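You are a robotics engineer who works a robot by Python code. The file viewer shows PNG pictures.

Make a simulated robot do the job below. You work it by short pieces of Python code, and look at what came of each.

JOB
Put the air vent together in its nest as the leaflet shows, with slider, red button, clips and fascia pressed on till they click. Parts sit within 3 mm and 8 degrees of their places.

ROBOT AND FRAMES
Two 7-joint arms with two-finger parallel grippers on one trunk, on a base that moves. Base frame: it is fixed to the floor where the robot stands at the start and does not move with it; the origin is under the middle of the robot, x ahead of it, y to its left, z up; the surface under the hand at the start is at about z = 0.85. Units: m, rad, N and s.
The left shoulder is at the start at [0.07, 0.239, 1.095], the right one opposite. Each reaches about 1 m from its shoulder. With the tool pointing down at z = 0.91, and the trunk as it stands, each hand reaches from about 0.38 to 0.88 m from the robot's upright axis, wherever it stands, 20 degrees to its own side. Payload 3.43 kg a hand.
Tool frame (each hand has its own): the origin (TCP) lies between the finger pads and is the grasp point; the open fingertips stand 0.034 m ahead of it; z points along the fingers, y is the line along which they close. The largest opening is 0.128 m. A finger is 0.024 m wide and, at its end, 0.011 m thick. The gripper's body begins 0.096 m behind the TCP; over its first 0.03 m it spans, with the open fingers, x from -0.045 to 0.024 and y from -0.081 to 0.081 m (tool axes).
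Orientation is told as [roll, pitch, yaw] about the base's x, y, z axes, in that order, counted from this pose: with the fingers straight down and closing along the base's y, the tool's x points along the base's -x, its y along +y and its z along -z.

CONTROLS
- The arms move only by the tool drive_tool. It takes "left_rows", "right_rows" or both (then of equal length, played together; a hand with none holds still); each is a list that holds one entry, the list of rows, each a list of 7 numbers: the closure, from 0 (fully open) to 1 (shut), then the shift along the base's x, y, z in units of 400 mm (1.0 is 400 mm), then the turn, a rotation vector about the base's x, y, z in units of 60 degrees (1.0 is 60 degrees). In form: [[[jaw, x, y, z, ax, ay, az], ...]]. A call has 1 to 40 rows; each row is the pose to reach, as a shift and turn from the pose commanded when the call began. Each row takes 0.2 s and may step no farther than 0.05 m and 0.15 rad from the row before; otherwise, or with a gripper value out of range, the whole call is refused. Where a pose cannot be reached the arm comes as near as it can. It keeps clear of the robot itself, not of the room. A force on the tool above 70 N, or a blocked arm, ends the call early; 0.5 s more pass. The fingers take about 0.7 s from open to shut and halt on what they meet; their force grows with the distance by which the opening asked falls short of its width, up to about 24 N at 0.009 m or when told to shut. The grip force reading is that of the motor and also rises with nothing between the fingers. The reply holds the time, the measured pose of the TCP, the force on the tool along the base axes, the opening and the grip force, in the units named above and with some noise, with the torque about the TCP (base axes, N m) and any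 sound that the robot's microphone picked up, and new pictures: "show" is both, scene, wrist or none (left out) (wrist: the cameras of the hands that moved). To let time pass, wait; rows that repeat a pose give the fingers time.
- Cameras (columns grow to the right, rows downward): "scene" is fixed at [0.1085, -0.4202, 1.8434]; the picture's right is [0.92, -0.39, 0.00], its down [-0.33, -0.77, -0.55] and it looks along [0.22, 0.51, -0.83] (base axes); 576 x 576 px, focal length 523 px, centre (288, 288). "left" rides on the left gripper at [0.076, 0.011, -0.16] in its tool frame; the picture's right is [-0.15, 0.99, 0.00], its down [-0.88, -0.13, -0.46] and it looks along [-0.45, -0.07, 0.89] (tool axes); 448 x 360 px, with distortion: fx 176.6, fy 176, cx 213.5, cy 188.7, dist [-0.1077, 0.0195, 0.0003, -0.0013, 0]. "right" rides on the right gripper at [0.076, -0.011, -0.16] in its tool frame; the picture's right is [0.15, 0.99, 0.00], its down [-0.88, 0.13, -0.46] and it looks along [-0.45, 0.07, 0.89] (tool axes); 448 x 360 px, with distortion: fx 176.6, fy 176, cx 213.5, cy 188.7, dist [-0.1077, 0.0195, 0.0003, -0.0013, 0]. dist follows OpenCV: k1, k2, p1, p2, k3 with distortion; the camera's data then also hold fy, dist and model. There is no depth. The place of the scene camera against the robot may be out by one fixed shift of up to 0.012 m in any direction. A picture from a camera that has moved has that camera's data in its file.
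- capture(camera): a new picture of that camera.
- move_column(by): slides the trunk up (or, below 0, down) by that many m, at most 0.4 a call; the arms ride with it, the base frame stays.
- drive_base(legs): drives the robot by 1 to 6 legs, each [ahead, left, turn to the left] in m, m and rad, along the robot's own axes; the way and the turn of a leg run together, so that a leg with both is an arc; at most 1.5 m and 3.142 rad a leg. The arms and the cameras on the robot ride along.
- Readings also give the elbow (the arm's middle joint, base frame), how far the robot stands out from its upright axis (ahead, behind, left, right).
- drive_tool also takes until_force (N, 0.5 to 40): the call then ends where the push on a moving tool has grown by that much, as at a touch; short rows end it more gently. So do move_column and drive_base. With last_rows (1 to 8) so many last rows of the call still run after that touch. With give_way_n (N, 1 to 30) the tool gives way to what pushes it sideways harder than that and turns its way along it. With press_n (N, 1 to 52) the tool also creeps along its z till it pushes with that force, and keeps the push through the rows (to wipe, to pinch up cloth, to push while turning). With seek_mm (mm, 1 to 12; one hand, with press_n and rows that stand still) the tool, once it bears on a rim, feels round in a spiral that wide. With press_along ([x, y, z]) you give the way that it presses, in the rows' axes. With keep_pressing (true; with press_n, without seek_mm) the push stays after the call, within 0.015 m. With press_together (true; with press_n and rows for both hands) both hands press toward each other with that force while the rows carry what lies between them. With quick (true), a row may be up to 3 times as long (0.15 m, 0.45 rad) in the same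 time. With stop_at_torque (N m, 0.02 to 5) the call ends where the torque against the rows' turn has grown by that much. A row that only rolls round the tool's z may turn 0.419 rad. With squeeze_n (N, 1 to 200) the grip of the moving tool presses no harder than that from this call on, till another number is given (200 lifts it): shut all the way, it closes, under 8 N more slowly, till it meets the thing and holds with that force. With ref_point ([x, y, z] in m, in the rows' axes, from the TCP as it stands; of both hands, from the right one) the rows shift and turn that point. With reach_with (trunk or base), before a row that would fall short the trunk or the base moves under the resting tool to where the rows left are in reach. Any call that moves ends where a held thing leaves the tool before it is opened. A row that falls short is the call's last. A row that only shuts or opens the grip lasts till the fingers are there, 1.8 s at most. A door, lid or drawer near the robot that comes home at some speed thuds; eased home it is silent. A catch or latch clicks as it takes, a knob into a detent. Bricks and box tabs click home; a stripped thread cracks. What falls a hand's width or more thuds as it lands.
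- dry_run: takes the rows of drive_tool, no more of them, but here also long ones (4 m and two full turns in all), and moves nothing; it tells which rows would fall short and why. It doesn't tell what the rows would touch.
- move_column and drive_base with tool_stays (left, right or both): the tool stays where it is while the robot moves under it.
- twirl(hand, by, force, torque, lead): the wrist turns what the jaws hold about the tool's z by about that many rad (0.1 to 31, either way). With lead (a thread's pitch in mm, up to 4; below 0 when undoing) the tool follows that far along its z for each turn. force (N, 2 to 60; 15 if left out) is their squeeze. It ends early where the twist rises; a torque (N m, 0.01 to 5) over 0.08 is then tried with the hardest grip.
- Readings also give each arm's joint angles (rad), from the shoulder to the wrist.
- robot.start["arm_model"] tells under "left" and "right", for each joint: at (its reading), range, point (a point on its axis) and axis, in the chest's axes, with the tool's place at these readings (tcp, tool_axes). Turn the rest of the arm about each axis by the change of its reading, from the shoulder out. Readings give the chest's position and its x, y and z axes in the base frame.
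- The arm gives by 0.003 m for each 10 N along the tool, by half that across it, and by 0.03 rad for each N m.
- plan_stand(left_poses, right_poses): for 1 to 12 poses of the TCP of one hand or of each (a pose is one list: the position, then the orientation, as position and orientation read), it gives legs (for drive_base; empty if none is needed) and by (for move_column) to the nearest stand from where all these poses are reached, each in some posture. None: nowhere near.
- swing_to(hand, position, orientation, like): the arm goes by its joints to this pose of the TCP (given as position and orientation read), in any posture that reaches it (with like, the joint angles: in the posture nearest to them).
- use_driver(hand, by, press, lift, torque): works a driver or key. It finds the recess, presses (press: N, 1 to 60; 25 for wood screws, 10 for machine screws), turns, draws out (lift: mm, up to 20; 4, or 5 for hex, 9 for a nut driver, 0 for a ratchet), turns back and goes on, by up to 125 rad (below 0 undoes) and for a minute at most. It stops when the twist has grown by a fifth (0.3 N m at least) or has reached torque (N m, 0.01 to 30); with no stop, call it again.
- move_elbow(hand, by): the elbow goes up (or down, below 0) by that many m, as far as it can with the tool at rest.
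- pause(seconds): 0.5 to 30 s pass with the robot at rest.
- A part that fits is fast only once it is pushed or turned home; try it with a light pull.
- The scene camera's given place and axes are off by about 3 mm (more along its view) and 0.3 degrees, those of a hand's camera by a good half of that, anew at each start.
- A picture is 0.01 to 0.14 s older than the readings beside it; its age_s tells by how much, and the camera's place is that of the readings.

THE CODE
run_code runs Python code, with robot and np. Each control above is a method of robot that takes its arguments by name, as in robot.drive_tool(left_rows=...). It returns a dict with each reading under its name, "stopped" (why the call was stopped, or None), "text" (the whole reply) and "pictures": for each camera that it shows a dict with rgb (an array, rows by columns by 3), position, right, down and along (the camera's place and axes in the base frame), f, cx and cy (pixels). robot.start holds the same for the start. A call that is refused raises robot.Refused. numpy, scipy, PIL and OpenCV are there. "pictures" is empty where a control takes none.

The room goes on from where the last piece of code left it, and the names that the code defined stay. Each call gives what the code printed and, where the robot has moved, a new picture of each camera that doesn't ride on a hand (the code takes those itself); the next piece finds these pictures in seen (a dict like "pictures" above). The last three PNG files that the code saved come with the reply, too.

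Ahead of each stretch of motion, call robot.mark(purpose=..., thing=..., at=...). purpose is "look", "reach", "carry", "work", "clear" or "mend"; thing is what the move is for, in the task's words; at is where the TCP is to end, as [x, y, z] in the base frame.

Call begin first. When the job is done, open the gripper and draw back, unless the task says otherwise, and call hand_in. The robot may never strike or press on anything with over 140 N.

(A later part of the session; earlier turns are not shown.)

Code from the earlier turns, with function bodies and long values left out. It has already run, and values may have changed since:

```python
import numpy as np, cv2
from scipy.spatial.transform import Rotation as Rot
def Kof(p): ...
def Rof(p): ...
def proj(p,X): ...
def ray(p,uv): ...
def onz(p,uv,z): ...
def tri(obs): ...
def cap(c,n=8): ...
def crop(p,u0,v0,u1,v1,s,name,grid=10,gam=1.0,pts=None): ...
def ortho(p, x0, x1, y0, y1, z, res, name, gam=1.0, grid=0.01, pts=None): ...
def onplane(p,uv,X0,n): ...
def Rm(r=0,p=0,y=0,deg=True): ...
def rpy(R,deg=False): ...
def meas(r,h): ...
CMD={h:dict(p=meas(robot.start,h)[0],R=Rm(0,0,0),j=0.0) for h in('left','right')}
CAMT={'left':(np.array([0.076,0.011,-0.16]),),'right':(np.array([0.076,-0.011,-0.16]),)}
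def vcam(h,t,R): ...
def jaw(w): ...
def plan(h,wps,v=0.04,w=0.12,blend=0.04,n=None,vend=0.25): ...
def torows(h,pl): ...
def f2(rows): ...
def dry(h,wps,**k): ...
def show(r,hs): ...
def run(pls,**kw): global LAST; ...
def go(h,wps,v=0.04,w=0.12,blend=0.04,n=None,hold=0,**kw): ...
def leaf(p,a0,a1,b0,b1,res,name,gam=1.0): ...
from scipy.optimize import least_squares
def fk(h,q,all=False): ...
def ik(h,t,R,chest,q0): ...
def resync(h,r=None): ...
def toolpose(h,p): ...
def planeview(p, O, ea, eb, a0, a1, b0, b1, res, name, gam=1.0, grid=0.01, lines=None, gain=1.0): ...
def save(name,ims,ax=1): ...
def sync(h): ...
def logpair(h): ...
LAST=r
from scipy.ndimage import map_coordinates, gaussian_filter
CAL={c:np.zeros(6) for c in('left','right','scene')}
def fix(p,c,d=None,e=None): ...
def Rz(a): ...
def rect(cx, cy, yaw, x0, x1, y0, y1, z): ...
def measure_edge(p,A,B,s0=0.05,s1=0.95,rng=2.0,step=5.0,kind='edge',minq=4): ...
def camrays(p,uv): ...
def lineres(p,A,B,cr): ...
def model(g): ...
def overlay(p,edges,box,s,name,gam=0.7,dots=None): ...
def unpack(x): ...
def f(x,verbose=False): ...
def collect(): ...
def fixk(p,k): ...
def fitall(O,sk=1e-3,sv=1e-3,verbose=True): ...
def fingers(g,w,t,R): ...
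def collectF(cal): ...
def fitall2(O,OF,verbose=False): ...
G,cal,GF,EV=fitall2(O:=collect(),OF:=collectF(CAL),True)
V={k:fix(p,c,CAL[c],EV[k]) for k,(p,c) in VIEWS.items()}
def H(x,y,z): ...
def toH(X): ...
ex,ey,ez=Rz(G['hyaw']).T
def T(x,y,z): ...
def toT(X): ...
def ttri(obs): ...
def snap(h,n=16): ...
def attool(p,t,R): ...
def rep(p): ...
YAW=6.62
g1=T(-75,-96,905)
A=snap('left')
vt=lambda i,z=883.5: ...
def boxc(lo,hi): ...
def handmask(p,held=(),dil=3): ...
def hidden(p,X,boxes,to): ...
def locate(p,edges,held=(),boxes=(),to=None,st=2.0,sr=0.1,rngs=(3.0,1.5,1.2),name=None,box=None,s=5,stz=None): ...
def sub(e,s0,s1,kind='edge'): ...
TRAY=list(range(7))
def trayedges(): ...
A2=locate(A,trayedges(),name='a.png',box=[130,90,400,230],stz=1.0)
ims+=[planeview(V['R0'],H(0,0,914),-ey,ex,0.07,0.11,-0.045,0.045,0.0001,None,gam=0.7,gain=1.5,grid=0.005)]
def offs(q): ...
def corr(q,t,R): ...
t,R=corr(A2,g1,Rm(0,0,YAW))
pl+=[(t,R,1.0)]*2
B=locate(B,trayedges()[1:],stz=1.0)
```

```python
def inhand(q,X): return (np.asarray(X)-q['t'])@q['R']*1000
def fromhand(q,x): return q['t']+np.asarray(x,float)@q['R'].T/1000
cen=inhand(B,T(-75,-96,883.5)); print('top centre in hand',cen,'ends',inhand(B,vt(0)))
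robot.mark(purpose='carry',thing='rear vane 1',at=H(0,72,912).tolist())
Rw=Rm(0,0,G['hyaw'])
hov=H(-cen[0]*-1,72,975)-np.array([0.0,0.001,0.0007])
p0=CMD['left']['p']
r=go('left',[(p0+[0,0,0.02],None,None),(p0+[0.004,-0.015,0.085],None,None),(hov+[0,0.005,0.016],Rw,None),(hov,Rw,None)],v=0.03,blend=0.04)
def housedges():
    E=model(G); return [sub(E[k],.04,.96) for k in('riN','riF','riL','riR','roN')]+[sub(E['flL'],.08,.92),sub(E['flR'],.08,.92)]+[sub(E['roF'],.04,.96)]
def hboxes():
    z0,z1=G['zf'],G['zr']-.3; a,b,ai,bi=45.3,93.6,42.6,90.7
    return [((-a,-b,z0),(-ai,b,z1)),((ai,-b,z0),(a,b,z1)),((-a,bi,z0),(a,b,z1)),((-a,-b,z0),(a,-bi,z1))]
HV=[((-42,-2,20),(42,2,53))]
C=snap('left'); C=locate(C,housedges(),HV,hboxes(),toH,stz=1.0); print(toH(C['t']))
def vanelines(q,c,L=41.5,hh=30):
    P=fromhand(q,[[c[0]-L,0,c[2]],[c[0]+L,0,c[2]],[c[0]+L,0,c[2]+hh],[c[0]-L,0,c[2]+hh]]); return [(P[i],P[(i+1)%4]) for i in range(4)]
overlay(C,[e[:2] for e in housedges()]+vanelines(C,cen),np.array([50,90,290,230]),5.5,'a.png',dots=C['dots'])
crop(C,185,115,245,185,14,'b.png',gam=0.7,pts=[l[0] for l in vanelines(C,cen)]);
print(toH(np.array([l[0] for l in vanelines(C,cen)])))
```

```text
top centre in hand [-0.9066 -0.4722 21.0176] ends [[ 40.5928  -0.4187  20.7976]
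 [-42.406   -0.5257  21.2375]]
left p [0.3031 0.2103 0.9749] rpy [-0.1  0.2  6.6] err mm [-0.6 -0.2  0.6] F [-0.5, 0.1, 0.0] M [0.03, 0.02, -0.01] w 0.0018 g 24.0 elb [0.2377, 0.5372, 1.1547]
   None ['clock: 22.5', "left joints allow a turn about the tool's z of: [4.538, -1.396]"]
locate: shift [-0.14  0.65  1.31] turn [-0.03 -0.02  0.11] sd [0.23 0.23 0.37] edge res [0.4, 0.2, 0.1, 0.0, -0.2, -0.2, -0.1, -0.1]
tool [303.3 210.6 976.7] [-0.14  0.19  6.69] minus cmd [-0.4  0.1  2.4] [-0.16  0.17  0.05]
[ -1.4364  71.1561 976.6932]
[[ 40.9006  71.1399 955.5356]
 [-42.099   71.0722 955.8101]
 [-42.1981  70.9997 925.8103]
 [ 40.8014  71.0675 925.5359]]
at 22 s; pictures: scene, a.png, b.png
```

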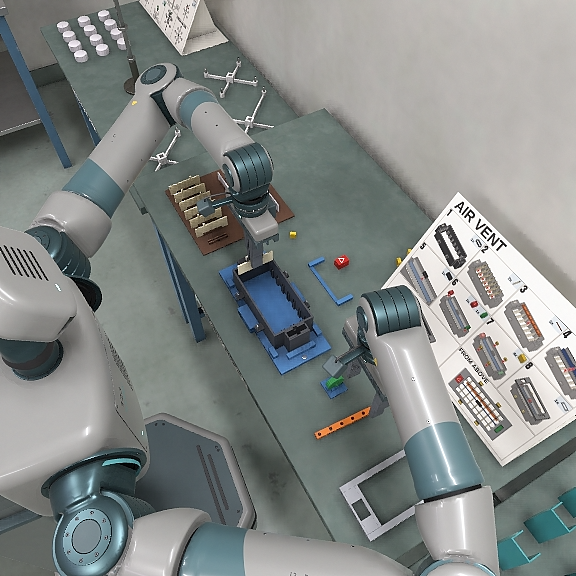

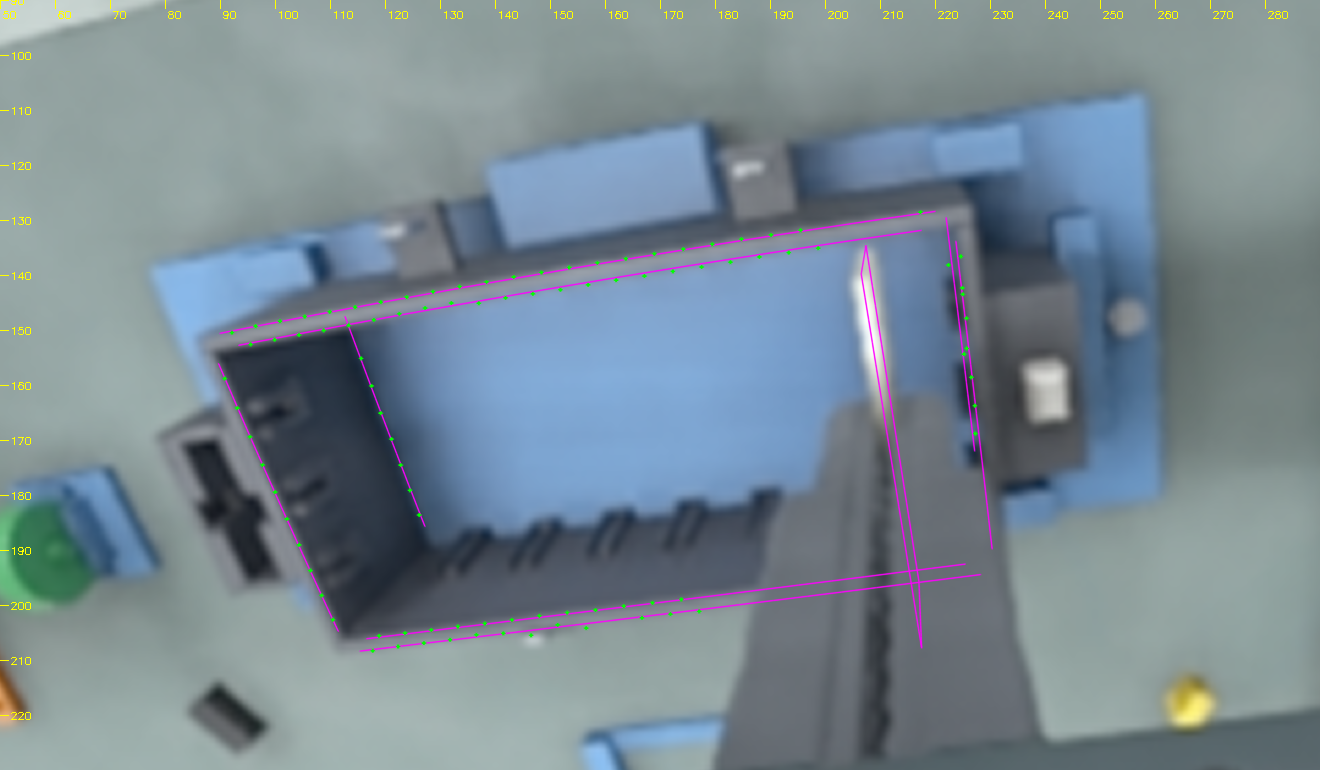

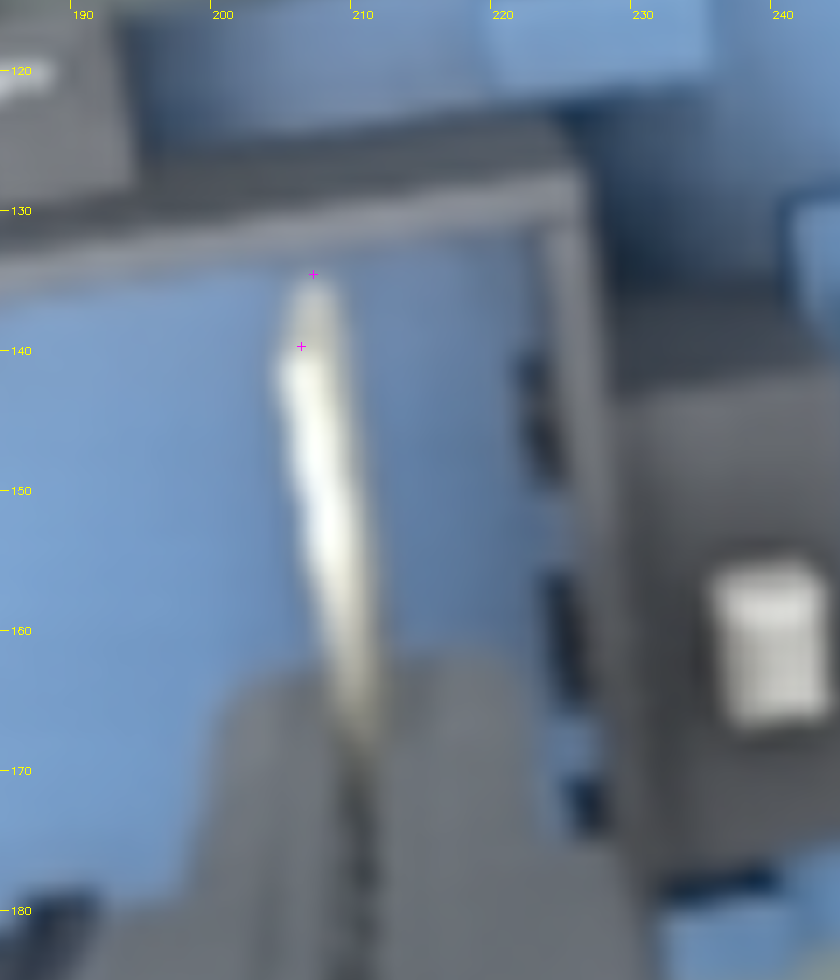

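```python
def descend(h,t,R,zs,j=None,settle=2,**kw):
    """rows at command xy of t and the given command heights; xy and turn corrected over the first rows"""
    c=CMD[h]; j=c['j'] if j is None else j; pl=[]
    for i,z in enumerate(zs):
        s=min(1,(i+1)/settle); p=c['p']+(t-c['p'])*s; p[2]=z
        pl.append((p,Rot.from_rotvec(Rot.from_matrix(R@c['R'].T).as_rotvec()*s).as_matrix()@c['R'],j))
    return run({h:pl},**kw)
def aim(q,x,X,R,keepR=False):
    """command pose that brings the hand point x (mm) to world X with true orientation R"""
    if keepR: return q['cmd'][0]+(np.asarray(X)-fromhand(q,x)),q['cmd'][1]
    return corr(q,np.asarray(X)-R@np.asarray(x)/1000,R)
bot=np.array([cen[0],0,cen[2]+30])
t,R=aim(C,bot,H(0,72,892),Rw,keepR=True)
r=descend('left',t,R,t[2]+np.array([30.5,27.5,25,23,21,17,12,7,3,0])/1000,settle=1,until_force=4)
D=snap('left'); D=locate(D,housedges(),HV,hboxes(),toH,stz=1.0); print(toH(np.array([l[0] for l in vanelines(D,cen)])))
overlay(D,[e[:2] for e in housedges()]+vanelines(D,cen),np.array([30,90,290,240]),5,'a.png',dots=D['dots']);
```

```text
left p [0.3041 0.2107 0.9413] rpy [0.  0.2 6.6] err mm [-0.2 -0.9  0.7] F [1.2, 0.0, 0.2] M [-0.03, 0.01, -0.02] w 0.0018 g 23.8 elb [0.2369, 0.542, 1.1388]
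   None ['clock: 24.9', "left joints allow a turn about the tool's z of: [4.538, -1.396]"]
locate: shift [-1.26  0.41  1.51] turn [-0.01 -0.03  0.29] sd [0.21 0.17 0.32] edge res [0.4, 0.2, -0.1, -0.0, -0.1, -0.5, 0.0, -0.0]
tool [303.  211.2 943.1] [-0.    0.17  6.86] minus cmd [-1.3 -0.4  2.5] [-0.02  0.17  0.22]
[[ 40.6578  71.9275 921.98  ]
 [-42.3412  71.6081 922.2235]
 [-42.4292  71.6068 892.2236]
 [ 40.5698  71.9262 891.9801]]
at 25 s; pictures: scene, a.png
```

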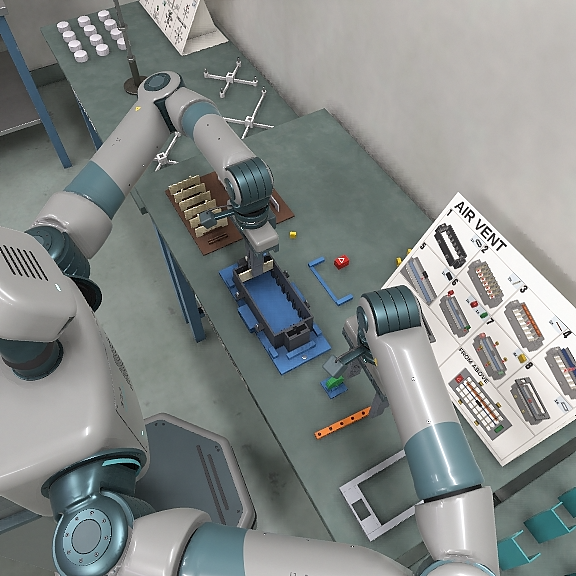

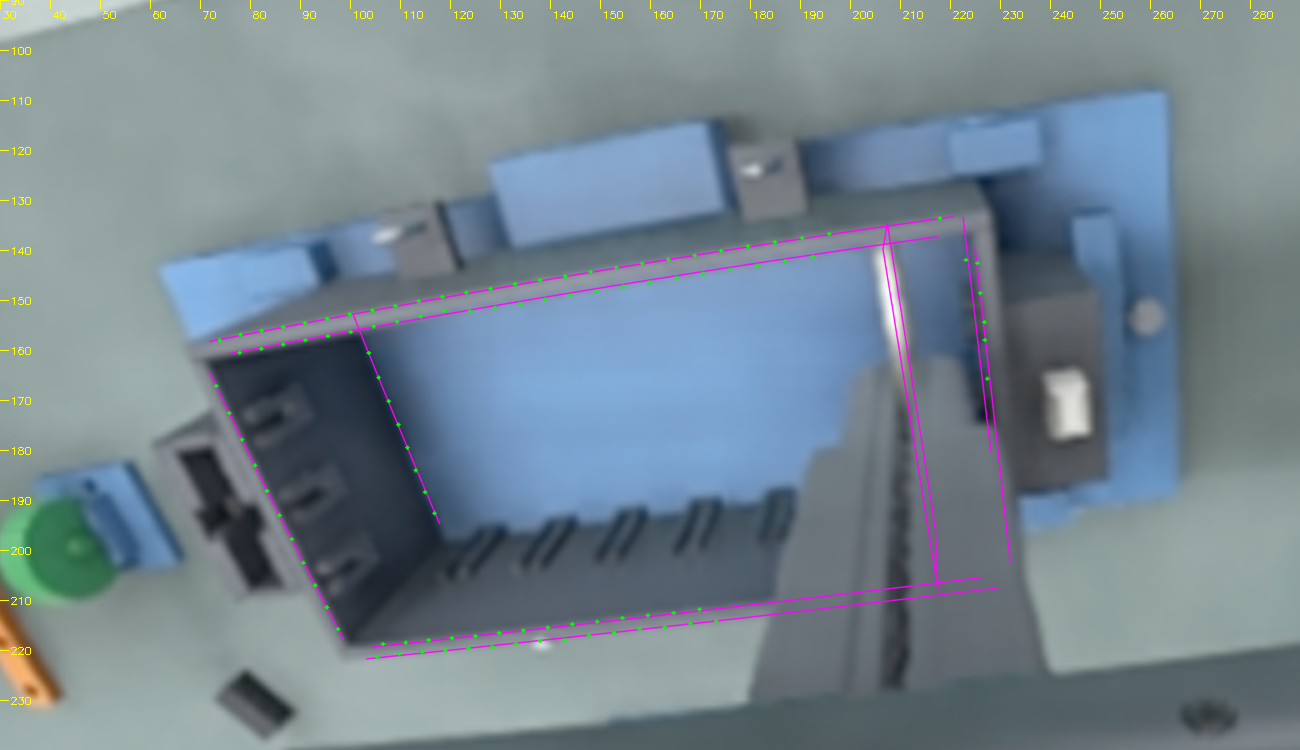

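```python
t,R=aim(D,bot,H(0,72,858),Rw,keepR=True)
r=descend('left',t,R,t[2]+np.array([31,28.5,26,23.5,21,17,12,8,5,3.5,2,1,0])/1000,settle=1,until_force=4)
E_=snap('left'); E_=locate(E_,housedges(),HV,hboxes(),toH,stz=1.0); print(toH(np.array([l[0] for l in vanelines(E_,cen)])))
overlay(E_,vanelines(E_,cen),np.array([0,100,290,250]),4.6,'a.png');
```

```text
left p [0.3039 0.2109 0.9125] rpy [0.1 0.2 6.8] err mm [-1.3 -1.   6. ] F [-0.1, -0.1, -0.2] M [0.0, -0.05, 0.02] w 0.0018 g 24.2 elb [0.2389, 0.5388, 1.1173]
   stopped in row 11 (left hand): the force on the tool changed by as much as was asked; the commanded pose now lies on the row's line, as far along as the tool got ['clock: 27.5', "left joints allow a turn about the tool's z of: [4.538, -1.396]", "stopped in row 11 (left hand): the force on the tool changed by as much as was asked; the commanded pose now lies on the row's line, as far along as the tool got"]
locate: shift [-0.73  1.35  0.61] turn [ 0.01 -0.02  0.07] sd [0.17 0.12 0.26] edge res [0.4, 0.2, -0.1, 0.0, -0.2, 0.5, -0.0, -0.2]
tool [303.5 212.3 913.5] [0.04 0.14 6.74] minus cmd [-1.7  0.4  7. ] [0.02 0.14 0.09]
[[ 41.3316  72.846  892.3674]
 [-41.6681  72.712  892.5696]
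 [-41.7412  72.732  862.5697]
 [ 41.2584  72.866  862.3675]]
at 28 s; pictures: scene, a.png
```

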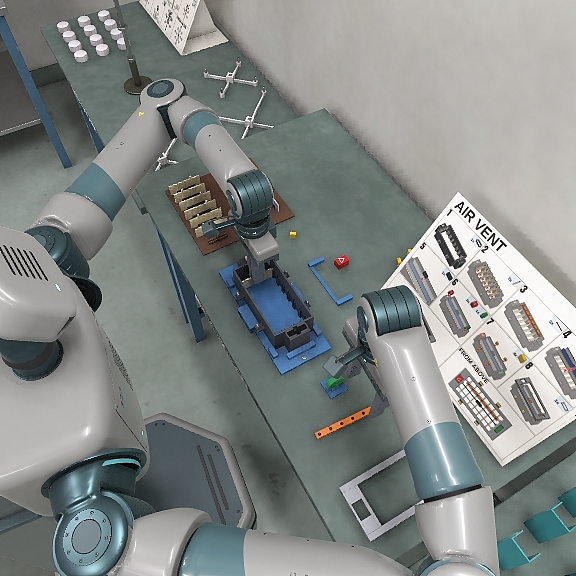

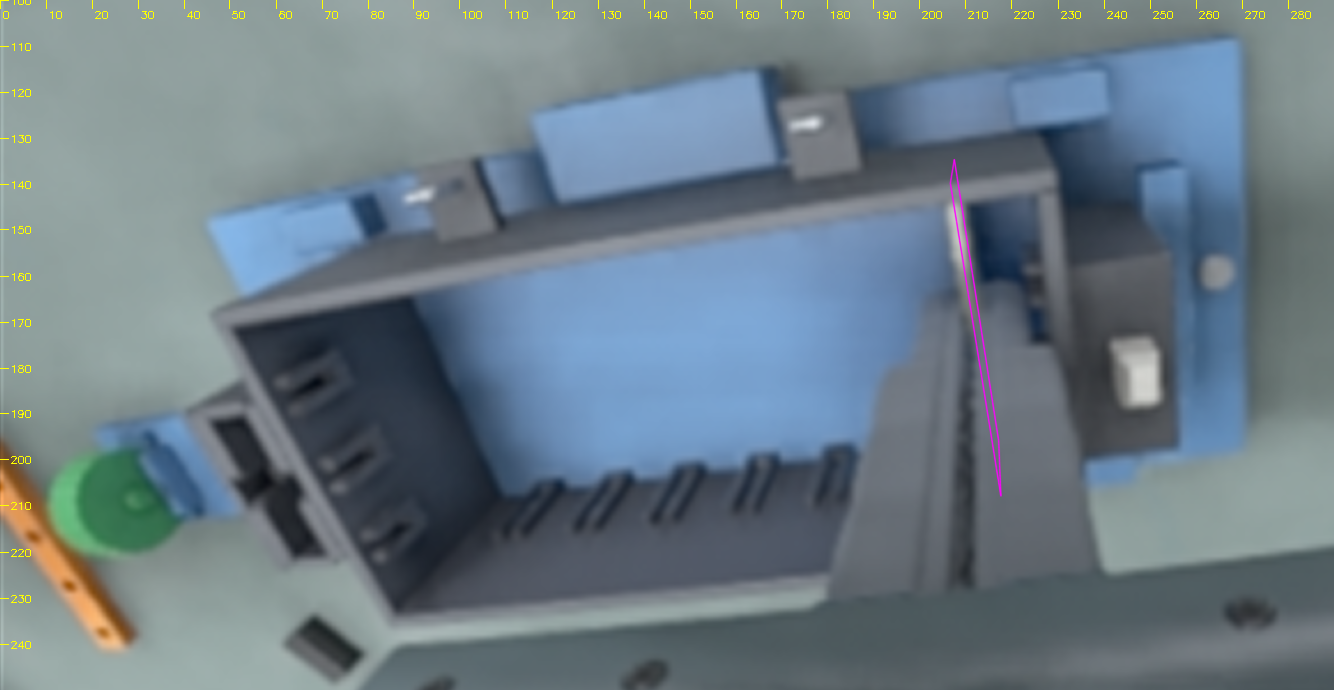

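```python
def afterstop(h,dz=0.0005):
    if LAST['stopped']: CMD[h]['p'][2]=LAST[h+'_position'][2]-dz
afterstop('left')
ET=np.array([0.2,0.9,0.8])/1000     # tray: true minus command
def release_up(h,wopen,dy=0,up=0.03,dz=0):
    c=CMD[h]; p=c['p']+ey*dy/1000+[0,0,dz]; j=jaw(wopen)
    run({h:[(p,c['R'],j)]*3})
def rows_after(h,first,wps,**k):
    """rows 'first', then a planned path from their end"""
    keep=dict(CMD[h]); CMD[h]=dict(p=first[-1][0],R=first[-1][1],j=first[-1][2]); pl=plan(h,wps,**k); CMD[h]=keep; return first+pl
robot.mark(purpose='clear',thing='rear vane 1',at=H(0,72,965).tolist())
release_up('left',0.0056,dy=-0.6)
p0=CMD['left']['p']; g=T(-75,-64,905)-ET
robot.mark(purpose='reach',thing='rear vane 2',at=g.tolist())
r=go('left',[(p0+[0,0,0.045],None,None),(p0+[-0.002,0.01,0.066],None,None),(g+[0,-0.02,0.07],Rm(0,0,YAW),jaw(0.015)),(g+[0,0,0.045],None,None),(g,None,None)],v=0.028,blend=0.035)
B=snap('left'); TRAY=list(range(1,7)); B=locate(B,trayedges(),stz=1.0); print(toT(B['t']))
S=cap('scene',10); crop(S,210,235,330,345,8,'a.png',gam=0.7); crop(B,0,100,330,260,4,'b.png');
```

```text
left p [0.3043 0.2104 0.9126] rpy [0.  0.3 6.8] err mm [-1.  -0.9  0.6] F [-0.5, 0.4, 0.5] M [-0.01, 0.01, -0.01] w 0.0059 g 0.1 elb [0.2368, 0.5418, 1.1176]
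   None ['clock: 28.3', "left joints allow a turn about the tool's z of: [4.538, -1.396]"]
left p [0.2622 0.402  0.9046] rpy [0.  0.  6.6] err mm [0.3 0.1 0.4] F [0.4, -0.5, 0.3] M [0.01, 0.02, -0.01] w 0.0147 g 0.1 elb [0.039, 0.6544, 1.1014]
   None ['clock: 31.6', "left joints allow a turn about the tool's z of: [4.014, -1.92]"]
locate: shift [-0.12  0.71  0.25] turn [ 0.04 -0.03  0.01] sd [0.18 0.11 0.21] edge res [0.2, -0.2, 0.2, 0.0, -0.1, 0.0, -0.0, 0.0, 0.0]
tool [262.  402.6 905. ] [ 0.05 -0.03  6.62] minus cmd [0.1 0.7 0.8] [ 0.05 -0.02  0.  ]
[-75.0831 -64.2226 904.9502]
at 32 s; pictures: scene, a.png, b.png
```

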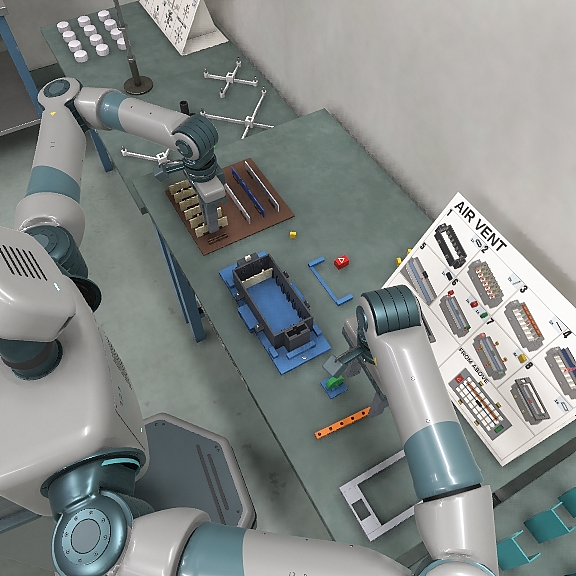

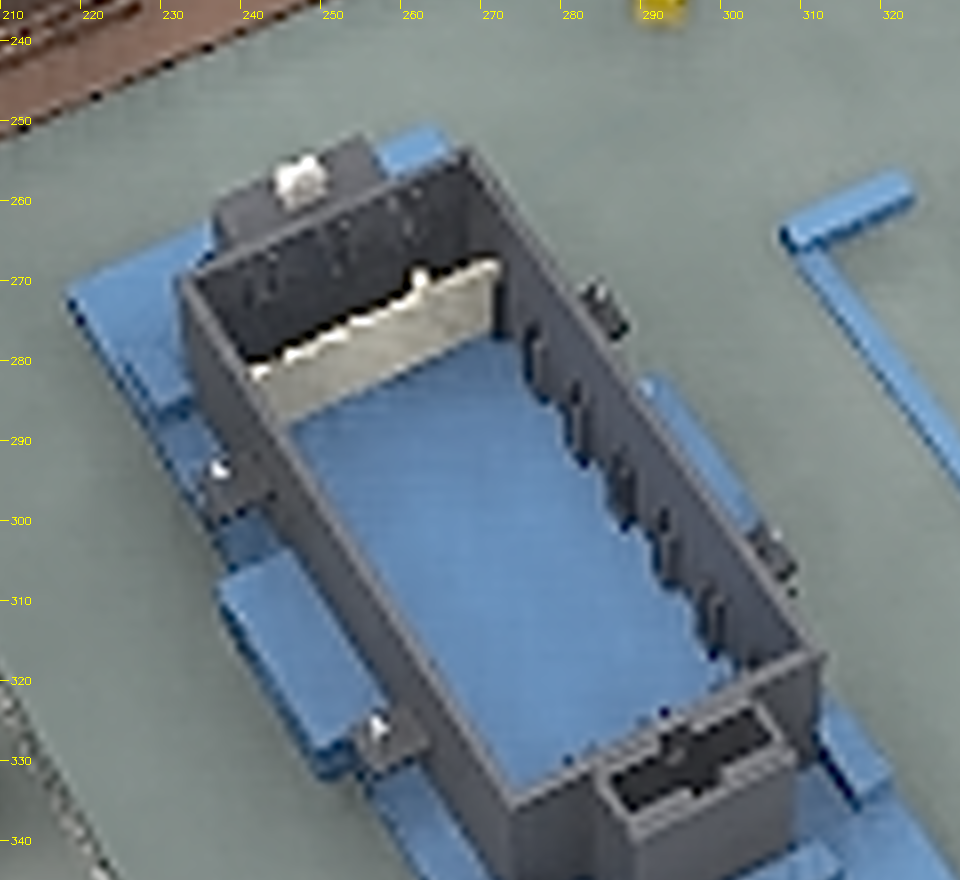

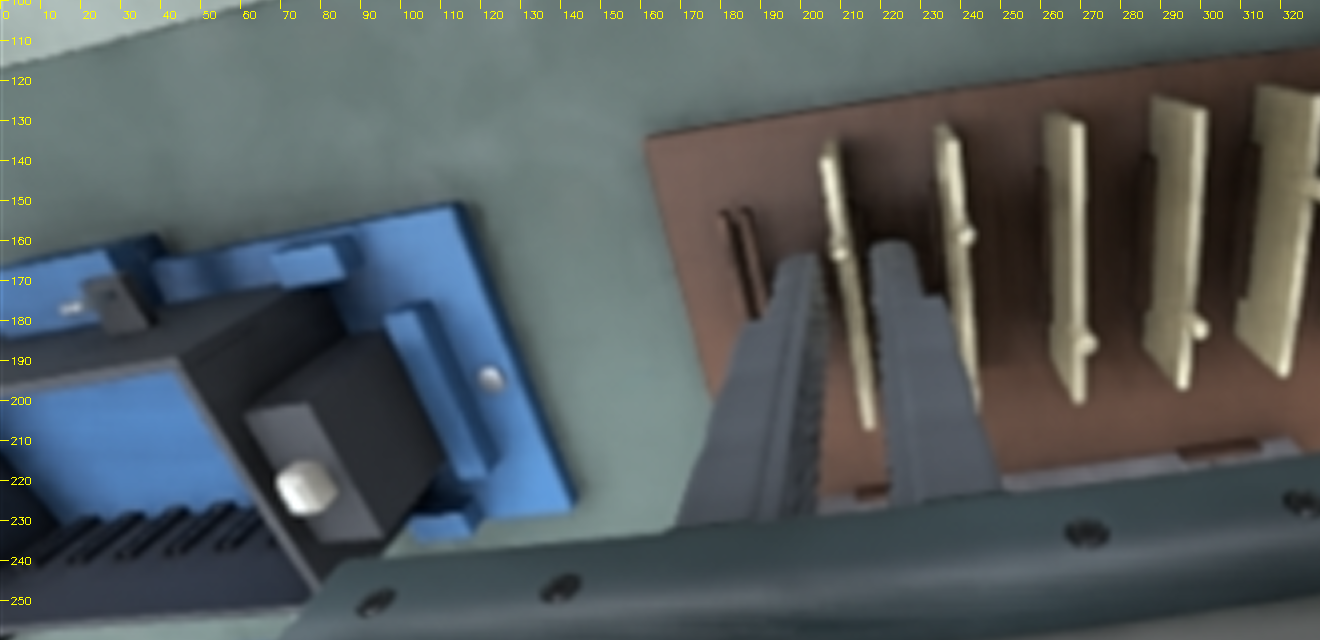

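```python
def prof(p,A_,B_,n=200):
    X=A_+np.linspace(0,1,n)[:,None]*(B_-A_); uv=proj(p,X).astype(np.float32)
    return cv2.remap(p['rgbf'].astype(np.float32),uv[None,:,0],uv[None,:,1],cv2.INTER_CUBIC)[0]
def vane_ends(q,i):
    out=[]
    for xe,sg in((-116.5,1),(-33.5,-1)):
        xs=np.linspace(xe-5,xe+5,200); pr=prof(q,T(xs[0],-96+32*i,883.5),T(xs[-1],-96+32*i,883.5)).sum(1)
        g=gaussian_filter(pr,8,order=1)*sg; out.append(round(float(xs[30+np.argmax(g[30:-30])]),2))
    return out
print([vane_ends(B,i) for i in(1,3,4)])
def carry_plan(h,hov,y0,y1,lift=0.085,side=-0.015):
    p0=CMD[h]['p']; a=p0+[0.004,side,lift]; b=hov+[0,0.005,0.016]
    w=[(p0+[0,0,0.022],None,None)]
    if abs(y1-y0)<20: w+=[(a,None,None),(b,Rm(0,0,y1),None)]
    else:
        ya=y0+np.sign(y1-y0)*8
        w+=[(p0+[0,0,0.045],None,None),(a,Rm(0,0,ya),None)]+[(a+(b-a)*s,Rm(0,0,ya+(y1-ya)*s),None) for s in(1/3,2/3,1)]
    return w+[(hov,Rm(0,0,y1),None)]
cen=inhand(B,T(-75,-64,883.5)); print(cen)
EH=np.array([-0.8,0.1,1.8])/1000
y1=G['hyaw']-180; Rw=Rm(0,0,y1); bot=np.array([cen[0],0,cen[2]+30])
hov=H(0,48,925)-Rw@bot/1000-EH
wps=carry_plan('left',hov,YAW,y1)
dry('left',wps,v=0.03,w=0.135)
```

```text
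[[-115.82, -33.22], [-116.07, -33.53], [-115.97, -33.22]]
[-0.0724  0.2042 21.4504]
28 rows: every row is in reach
at 32 s; pictures: scene
```

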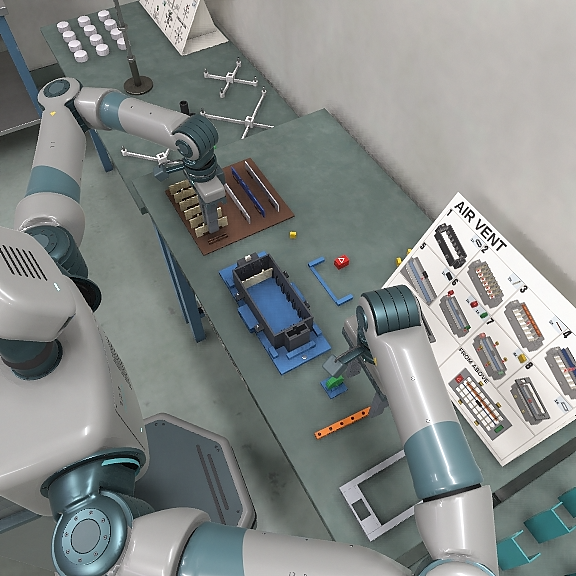

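```python
VX=-74.65
def close(h,j=1.0,**kw):
    c=CMD[h]; return run({h:[(c['p'],c['R'],j)]*2},**kw)
cen=inhand(B,T(VX,-64,883.5)); bot=np.array([cen[0],0,cen[2]+30])
close('left')
robot.mark(purpose='carry',thing='rear vane 2',at=H(0,48,912).tolist())
hov=H(0,48,925)-Rw@bot/1000-EH
r=go('left',carry_plan('left',hov,YAW,y1),v=0.03,w=0.135)
def look_vane(name='a.png'):
    C=snap('left'); C=locate(C,housedges(),HV,hboxes(),toH,stz=1.0); print(toH(np.array([l[0] for l in vanelines(C,cen,41.3)])).round(1))
    if name:
        a=overlay(C,[e[:2] for e in housedges()],np.array([40,100,400,250]),3.6,None,dots=C['dots'])
        b=crop(C,185,120,245,180,9,None,gam=0.7,pts=[l[0] for l in vanelines(C,cen,41.3)])
        save(name,[a,b],0)
    return C
C=look_vane()
```

```text
left p [0.262  0.4022 0.9047] rpy [-0.1  0.   6.6] err mm [0.1 0.3 0.5] F [0.9, -0.6, 1.3] M [-0.02, -0.01, 0.01] w 0.0019 g 23.9 elb [0.0385, 0.6573, 1.1026]
   None ['clock: 32.3', "left joints allow a turn about the tool's z of: [4.014, -1.92]"]
left p [0.3097 0.1879 0.9768] rpy [   0.1   -0.1 -173.1] err mm [1.1 0.2 2.1] F [0.1, 0.2, -0.1] M [0.01, 0.0, -0.02] w 0.0019 g 24.0 elb [0.2656, 0.5125, 1.1397]
   None ['clock: 38.4', "left joints allow a turn about the tool's z of: [1.571, -4.538]"]
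locate: shift [ 2.28  0.9  -0.22] turn [ 0.02  0.01 -0.07] sd [0.17 0.21 0.26] edge res [0.1, 0.2, -0.1, 0.0, -0.1, 0.0, -0.1, -0.1]
tool [311.9 188.3 976.2] [   0.04   -0.07 -173.21] minus cmd [3.3 0.5 1.6] [-0.05  0.06  0.15]
[[-37.2  47.8 954.8]
 [ 45.4  48.  954.7]
 [ 45.3  48.  924.7]
 [-37.3  47.8 924.8]]
at 38 s; pictures: scene, a.png
```

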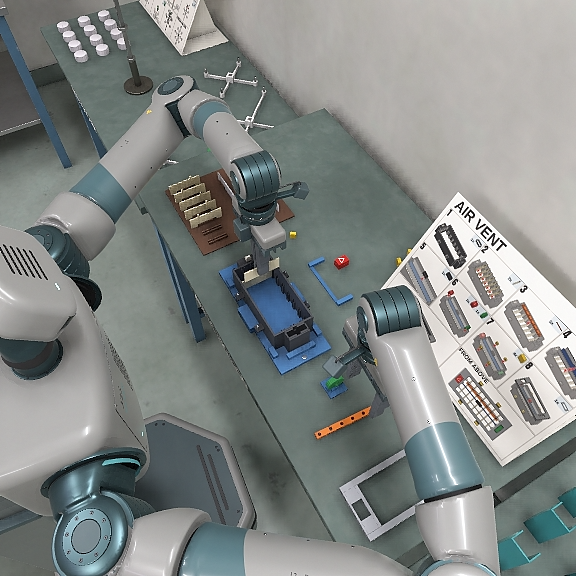

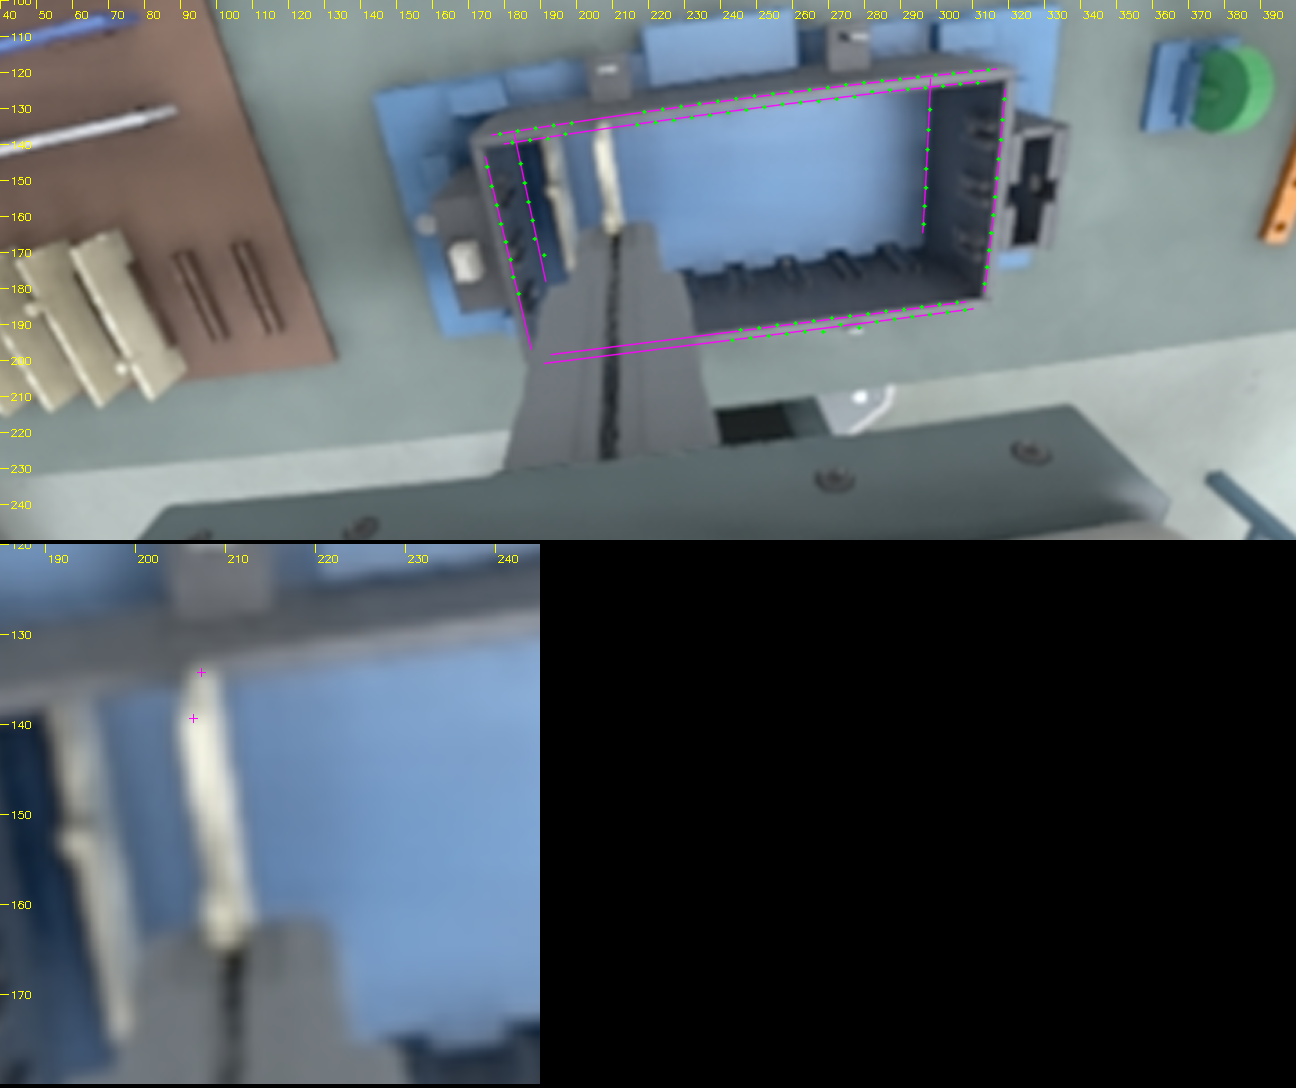

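```python
def insert_rear(C,slot,dx=0.0):
    t,R=aim(C,bot,H(dx,slot,858.5),Rw,keepR=True)
    zs=np.array([923.5,921.5,919.5,917.5,915.5,913,909,904,899,894,890,887,884.5,882,879,875,870.5,867,864.5,863,861.8,860.6,859.5,858.5])-858.5
    r=descend('left',t,R,t[2]+zs/1000,settle=1,until_force=4); afterstop('left')
    return look_vane()
D=insert_rear(C,48,dx=-0.2)
```

```text
left p [0.3048 0.185  0.9679] rpy [   0.1   -0.2 -173.1] err mm [ 0.4 -2.4 59.5] F [0.0, -0.3, 0.0] M [0.0, 0.02, 0.03] w 0.0019 g 23.7 elb [0.2625, 0.5132, 1.1324]
   stopped in row 6 (left hand): the force on the tool changed by as much as was asked; the commanded pose now lies on the row's line, as far along as the tool got ['clock: 40.2', "left joints allow a turn about the tool's z of: [1.571, -4.538]", "stopped in row 6 (left hand): the force on the tool changed by as much as was asked; the commanded pose now lies on the row's line, as far along as the tool got"]
locate: shift [2.17 1.62 0.77] turn [ 0.    0.01 -0.04] sd [0.15 0.19 0.24] edge res [0.2, 0.1, -0.0, 0.0, -0.1, 0.0, -0.1, -0.1]
tool [307.  186.9 969.2] [  -0.04   -0.19 -173.16] minus cmd [ 2.6 -0.5  1.8] [0.02 0.19 0.2 ]
[[-42.3  47.  947.9]
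 [ 40.3  47.3 947.6]
 [ 40.2  47.3 917.6]
 [-42.4  47.  917.9]]
at 40 s; pictures: scene, a.png
```

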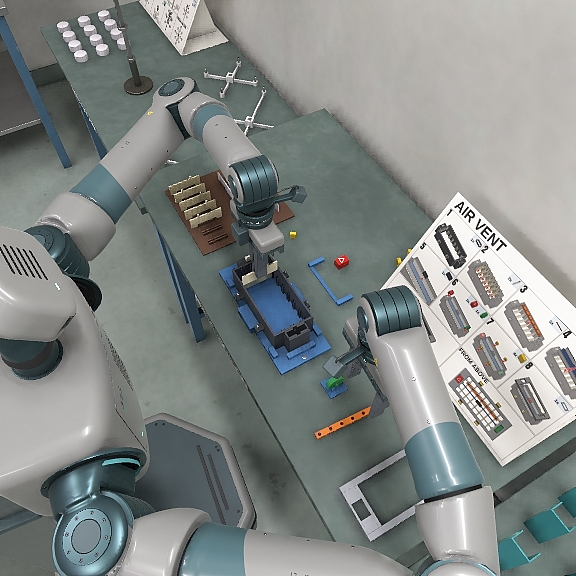

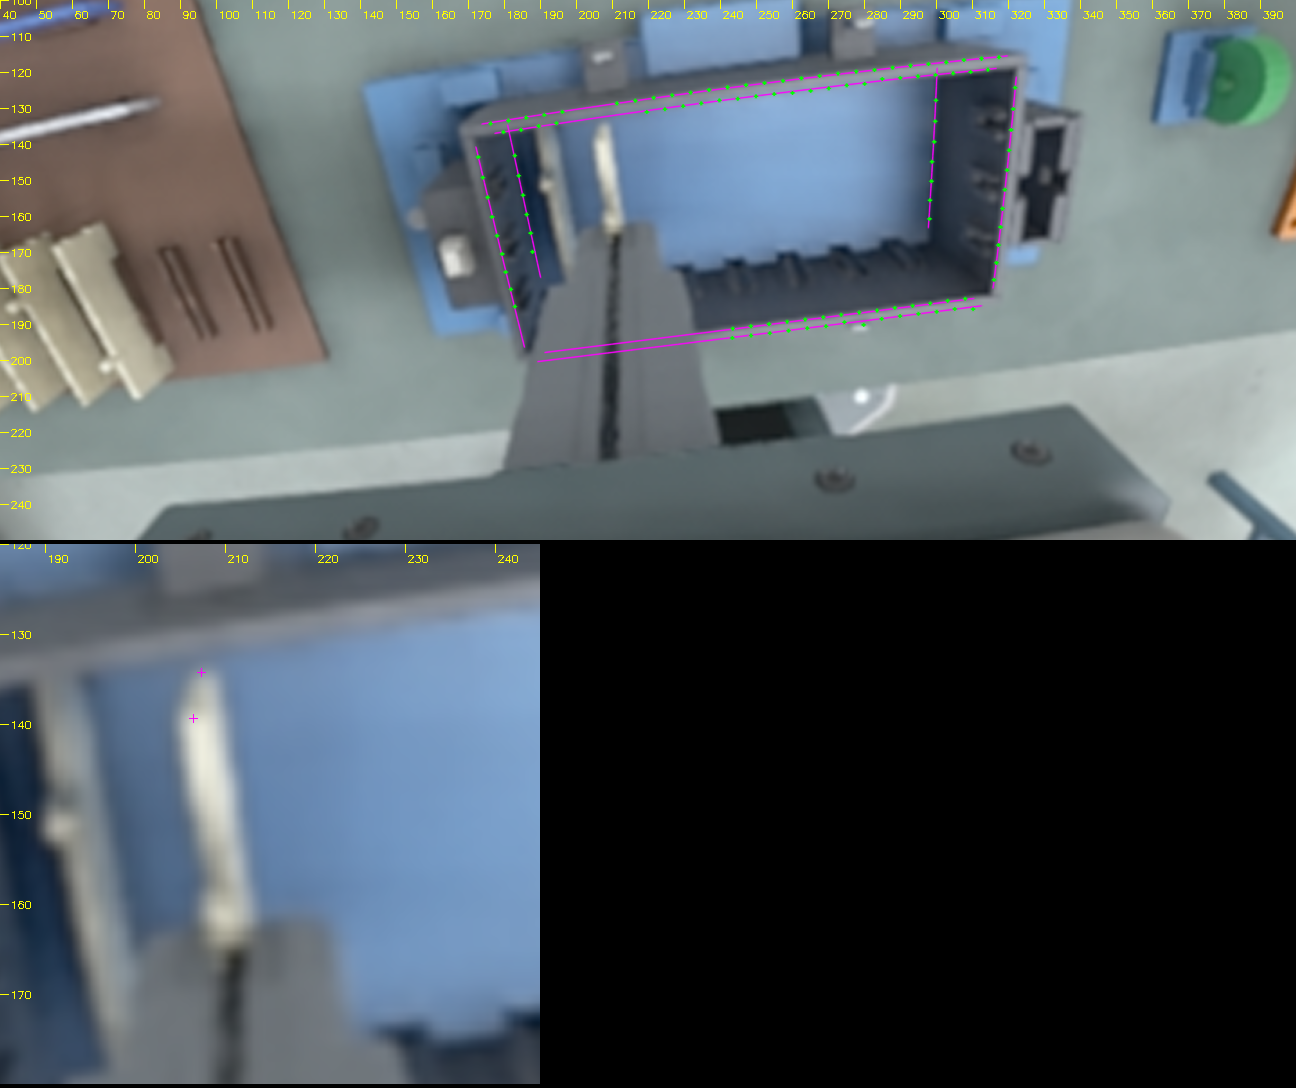

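```python
def insert_rear(C,slot,dx=0.0,relift=False):
    t,R=aim(C,bot,H(dx,slot,858.5),Rw,keepR=True)
    z0=toH(fromhand(C,bot))[2]
    zs=np.array([923.5,921.5,919.5,917.5,915.5,913,909,904,899,894,890,887,884.5,882,879,875,870.5,867,864.5,863,861.8,860.6,859.5,858.5])
    zs=zs[zs<z0-0.3]
    if relift: zs=np.r_[z0+1.5,z0+1.5,zs]
    r=descend('left',t,R,t[2]+(zs-858.5)/1000,settle=2 if relift else 1,until_force=4); afterstop('left')
    return look_vane()
D=insert_rear(D,48,dx=0.1,relift=True)
```

```text
left p [0.3058 0.1876 0.9137] rpy [  -0.1   -0.1 -173.1] err mm [ 0.3 -0.7  5.6] F [0.2, 1.1, -0.3] M [0.05, -0.08, -0.02] w 0.0019 g 24.0 elb [0.2603, 0.5208, 1.0959]
   stopped in row 22 (left hand): the force on the tool changed by as much as was asked; the commanded pose now lies on the row's line, as far along as the tool got ['clock: 45.1', "left joints allow a turn about the tool's z of: [1.396, -4.538]", "stopped in row 22 (left hand): the force on the tool changed by as much as was asked; the commanded pose now lies on the row's line, as far along as the tool got"]
locate: shift [ 1.57  0.43 -0.45] turn [ 0.04  0.03 -0.05] sd [0.11 0.12 0.18] edge res [0.1, 0.1, -0.1, -0.0, -0.0, -0.1, 0.0]
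tool [307.6 187.6 913.1] [  -0.07   -0.06 -173.17] minus cmd [ 2.1 -0.7 -0.1] [0.07 0.07 0.18]
[[-41.5  47.7 891.7]
 [ 41.1  47.9 891.6]
 [ 41.   48.  861.6]
 [-41.6  47.7 861.7]]
at 45 s; pictures: scene, a.png
```

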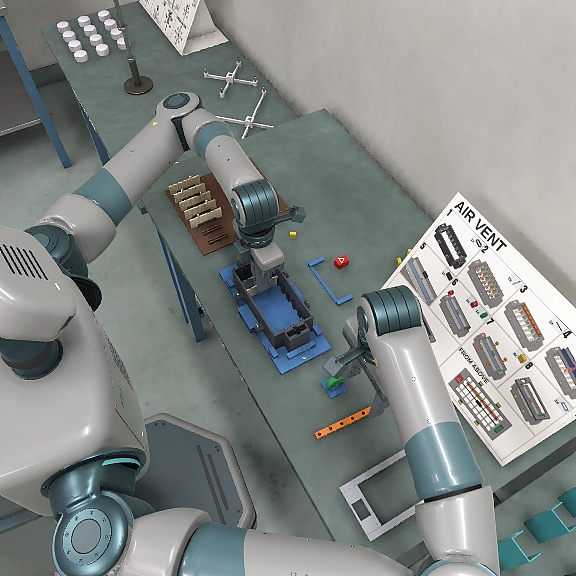

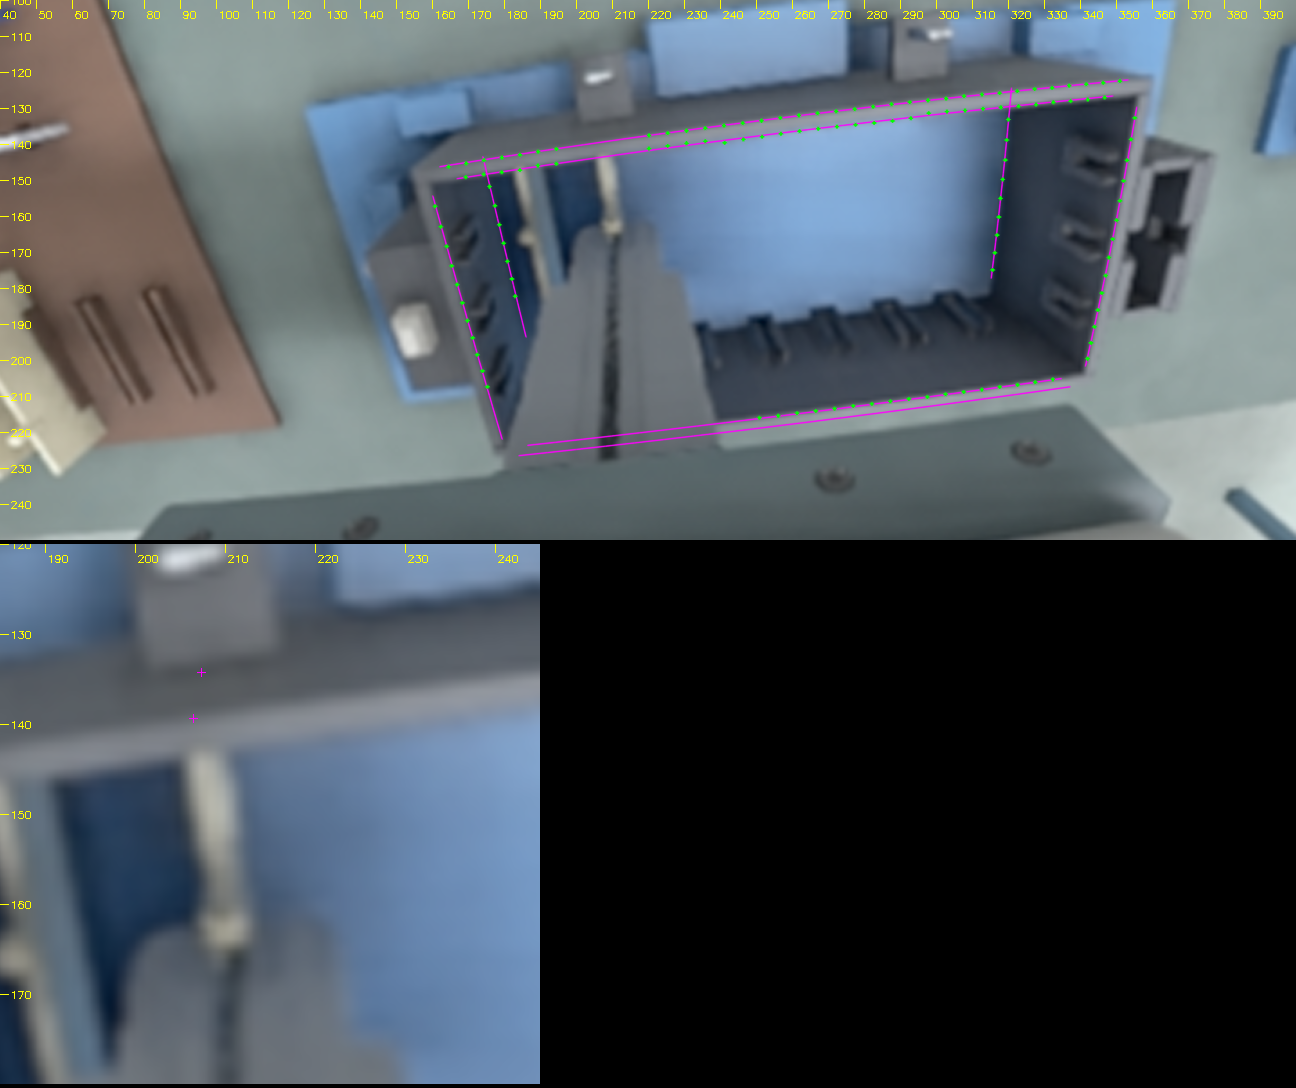

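```python
for h in('left','right'): CAL[h]=CAL[h]+np.r_[CAMT[h][1]@np.array([1.3,0,0]),0,0,0]
ET=np.array([1.5,0.8,0.8])/1000
def to_tray(i,yaw,done,wrel=0.009,dy=0):
    robot.mark(purpose='clear',thing=f'rear vane {done}',at=(CMD['left']['p']+[0,0,0.06]).tolist())
    release_up('left',wrel,dy=dy)
    p0=CMD['left']['p']; g=T(VX,-96+32*i,905)-ET
    robot.mark(purpose='reach',thing=f'rear vane {i+1}',at=g.tolist())
    go('left',[(p0+[0,0,0.045],None,None),(p0+[-0.002,0.012,0.066],None,None),(g+[0,-0.02,0.07],Rm(0,0,yaw),jaw(0.015)),(g+[0,0,0.045],None,None),(g,None,None)],v=0.032,blend=0.035)
    B=snap('left'); B=locate(B,trayedges(),stz=1.0); print('in tray',toT(B['t']),'ends',vane_ends(B,i))
    S=cap('scene',10); save('a.png',[crop(S,210,235,330,345,5,None,gam=0.7),crop(B,120,110,300,230,4.6,None)])
    return B
TRAY=list(range(2,7))
B=to_tray(2,YAW-180,2)
```

```text
left p [0.3064 0.1868 0.912 ] rpy [   0.1   -0.1 -173.1] err mm [ 0.9 -1.5 -1.2] F [0.8, -0.3, 0.0] M [0.0, 0.02, 0.01] w 0.0099 g 0.1 elb [0.2598, 0.517, 1.0959]
   None ['clock: 46.6', "left joints allow a turn about the tool's z of: [1.396, -4.538]"]
left p [0.2566 0.4332 0.9042] rpy [   0.2    0.1 -173.1] err mm [-0.7 -0.7  0. ] F [0.5, 0.3, -0.6] M [-0.01, -0.04, 0.0] w 0.0143 g 0.0 elb [0.0085, 0.6632, 1.0998]
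   None ['clock: 50.6', "left joints allow a turn about the tool's z of: [0.698, -5.061]"]
locate: shift [-0.33  0.88 -0.16] turn [ 0.28 -0.04  0.12] sd [0.32 0.11 0.2 ] edge res [0.1, -0.1, 0.0, -0.1, -0.0, 0.0, -0.0, 0.0]
tool [257.1 434.3 904. ] [  -0.13    0.06 -173.02] minus cmd [-0.2  0.4 -0.2] [ 0.14 -0.04  0.36]
in tray [-76.392  -32.1609 904.037 ] ends [-116.37, -34.38]
at 51 s; pictures: scene, a.png
```

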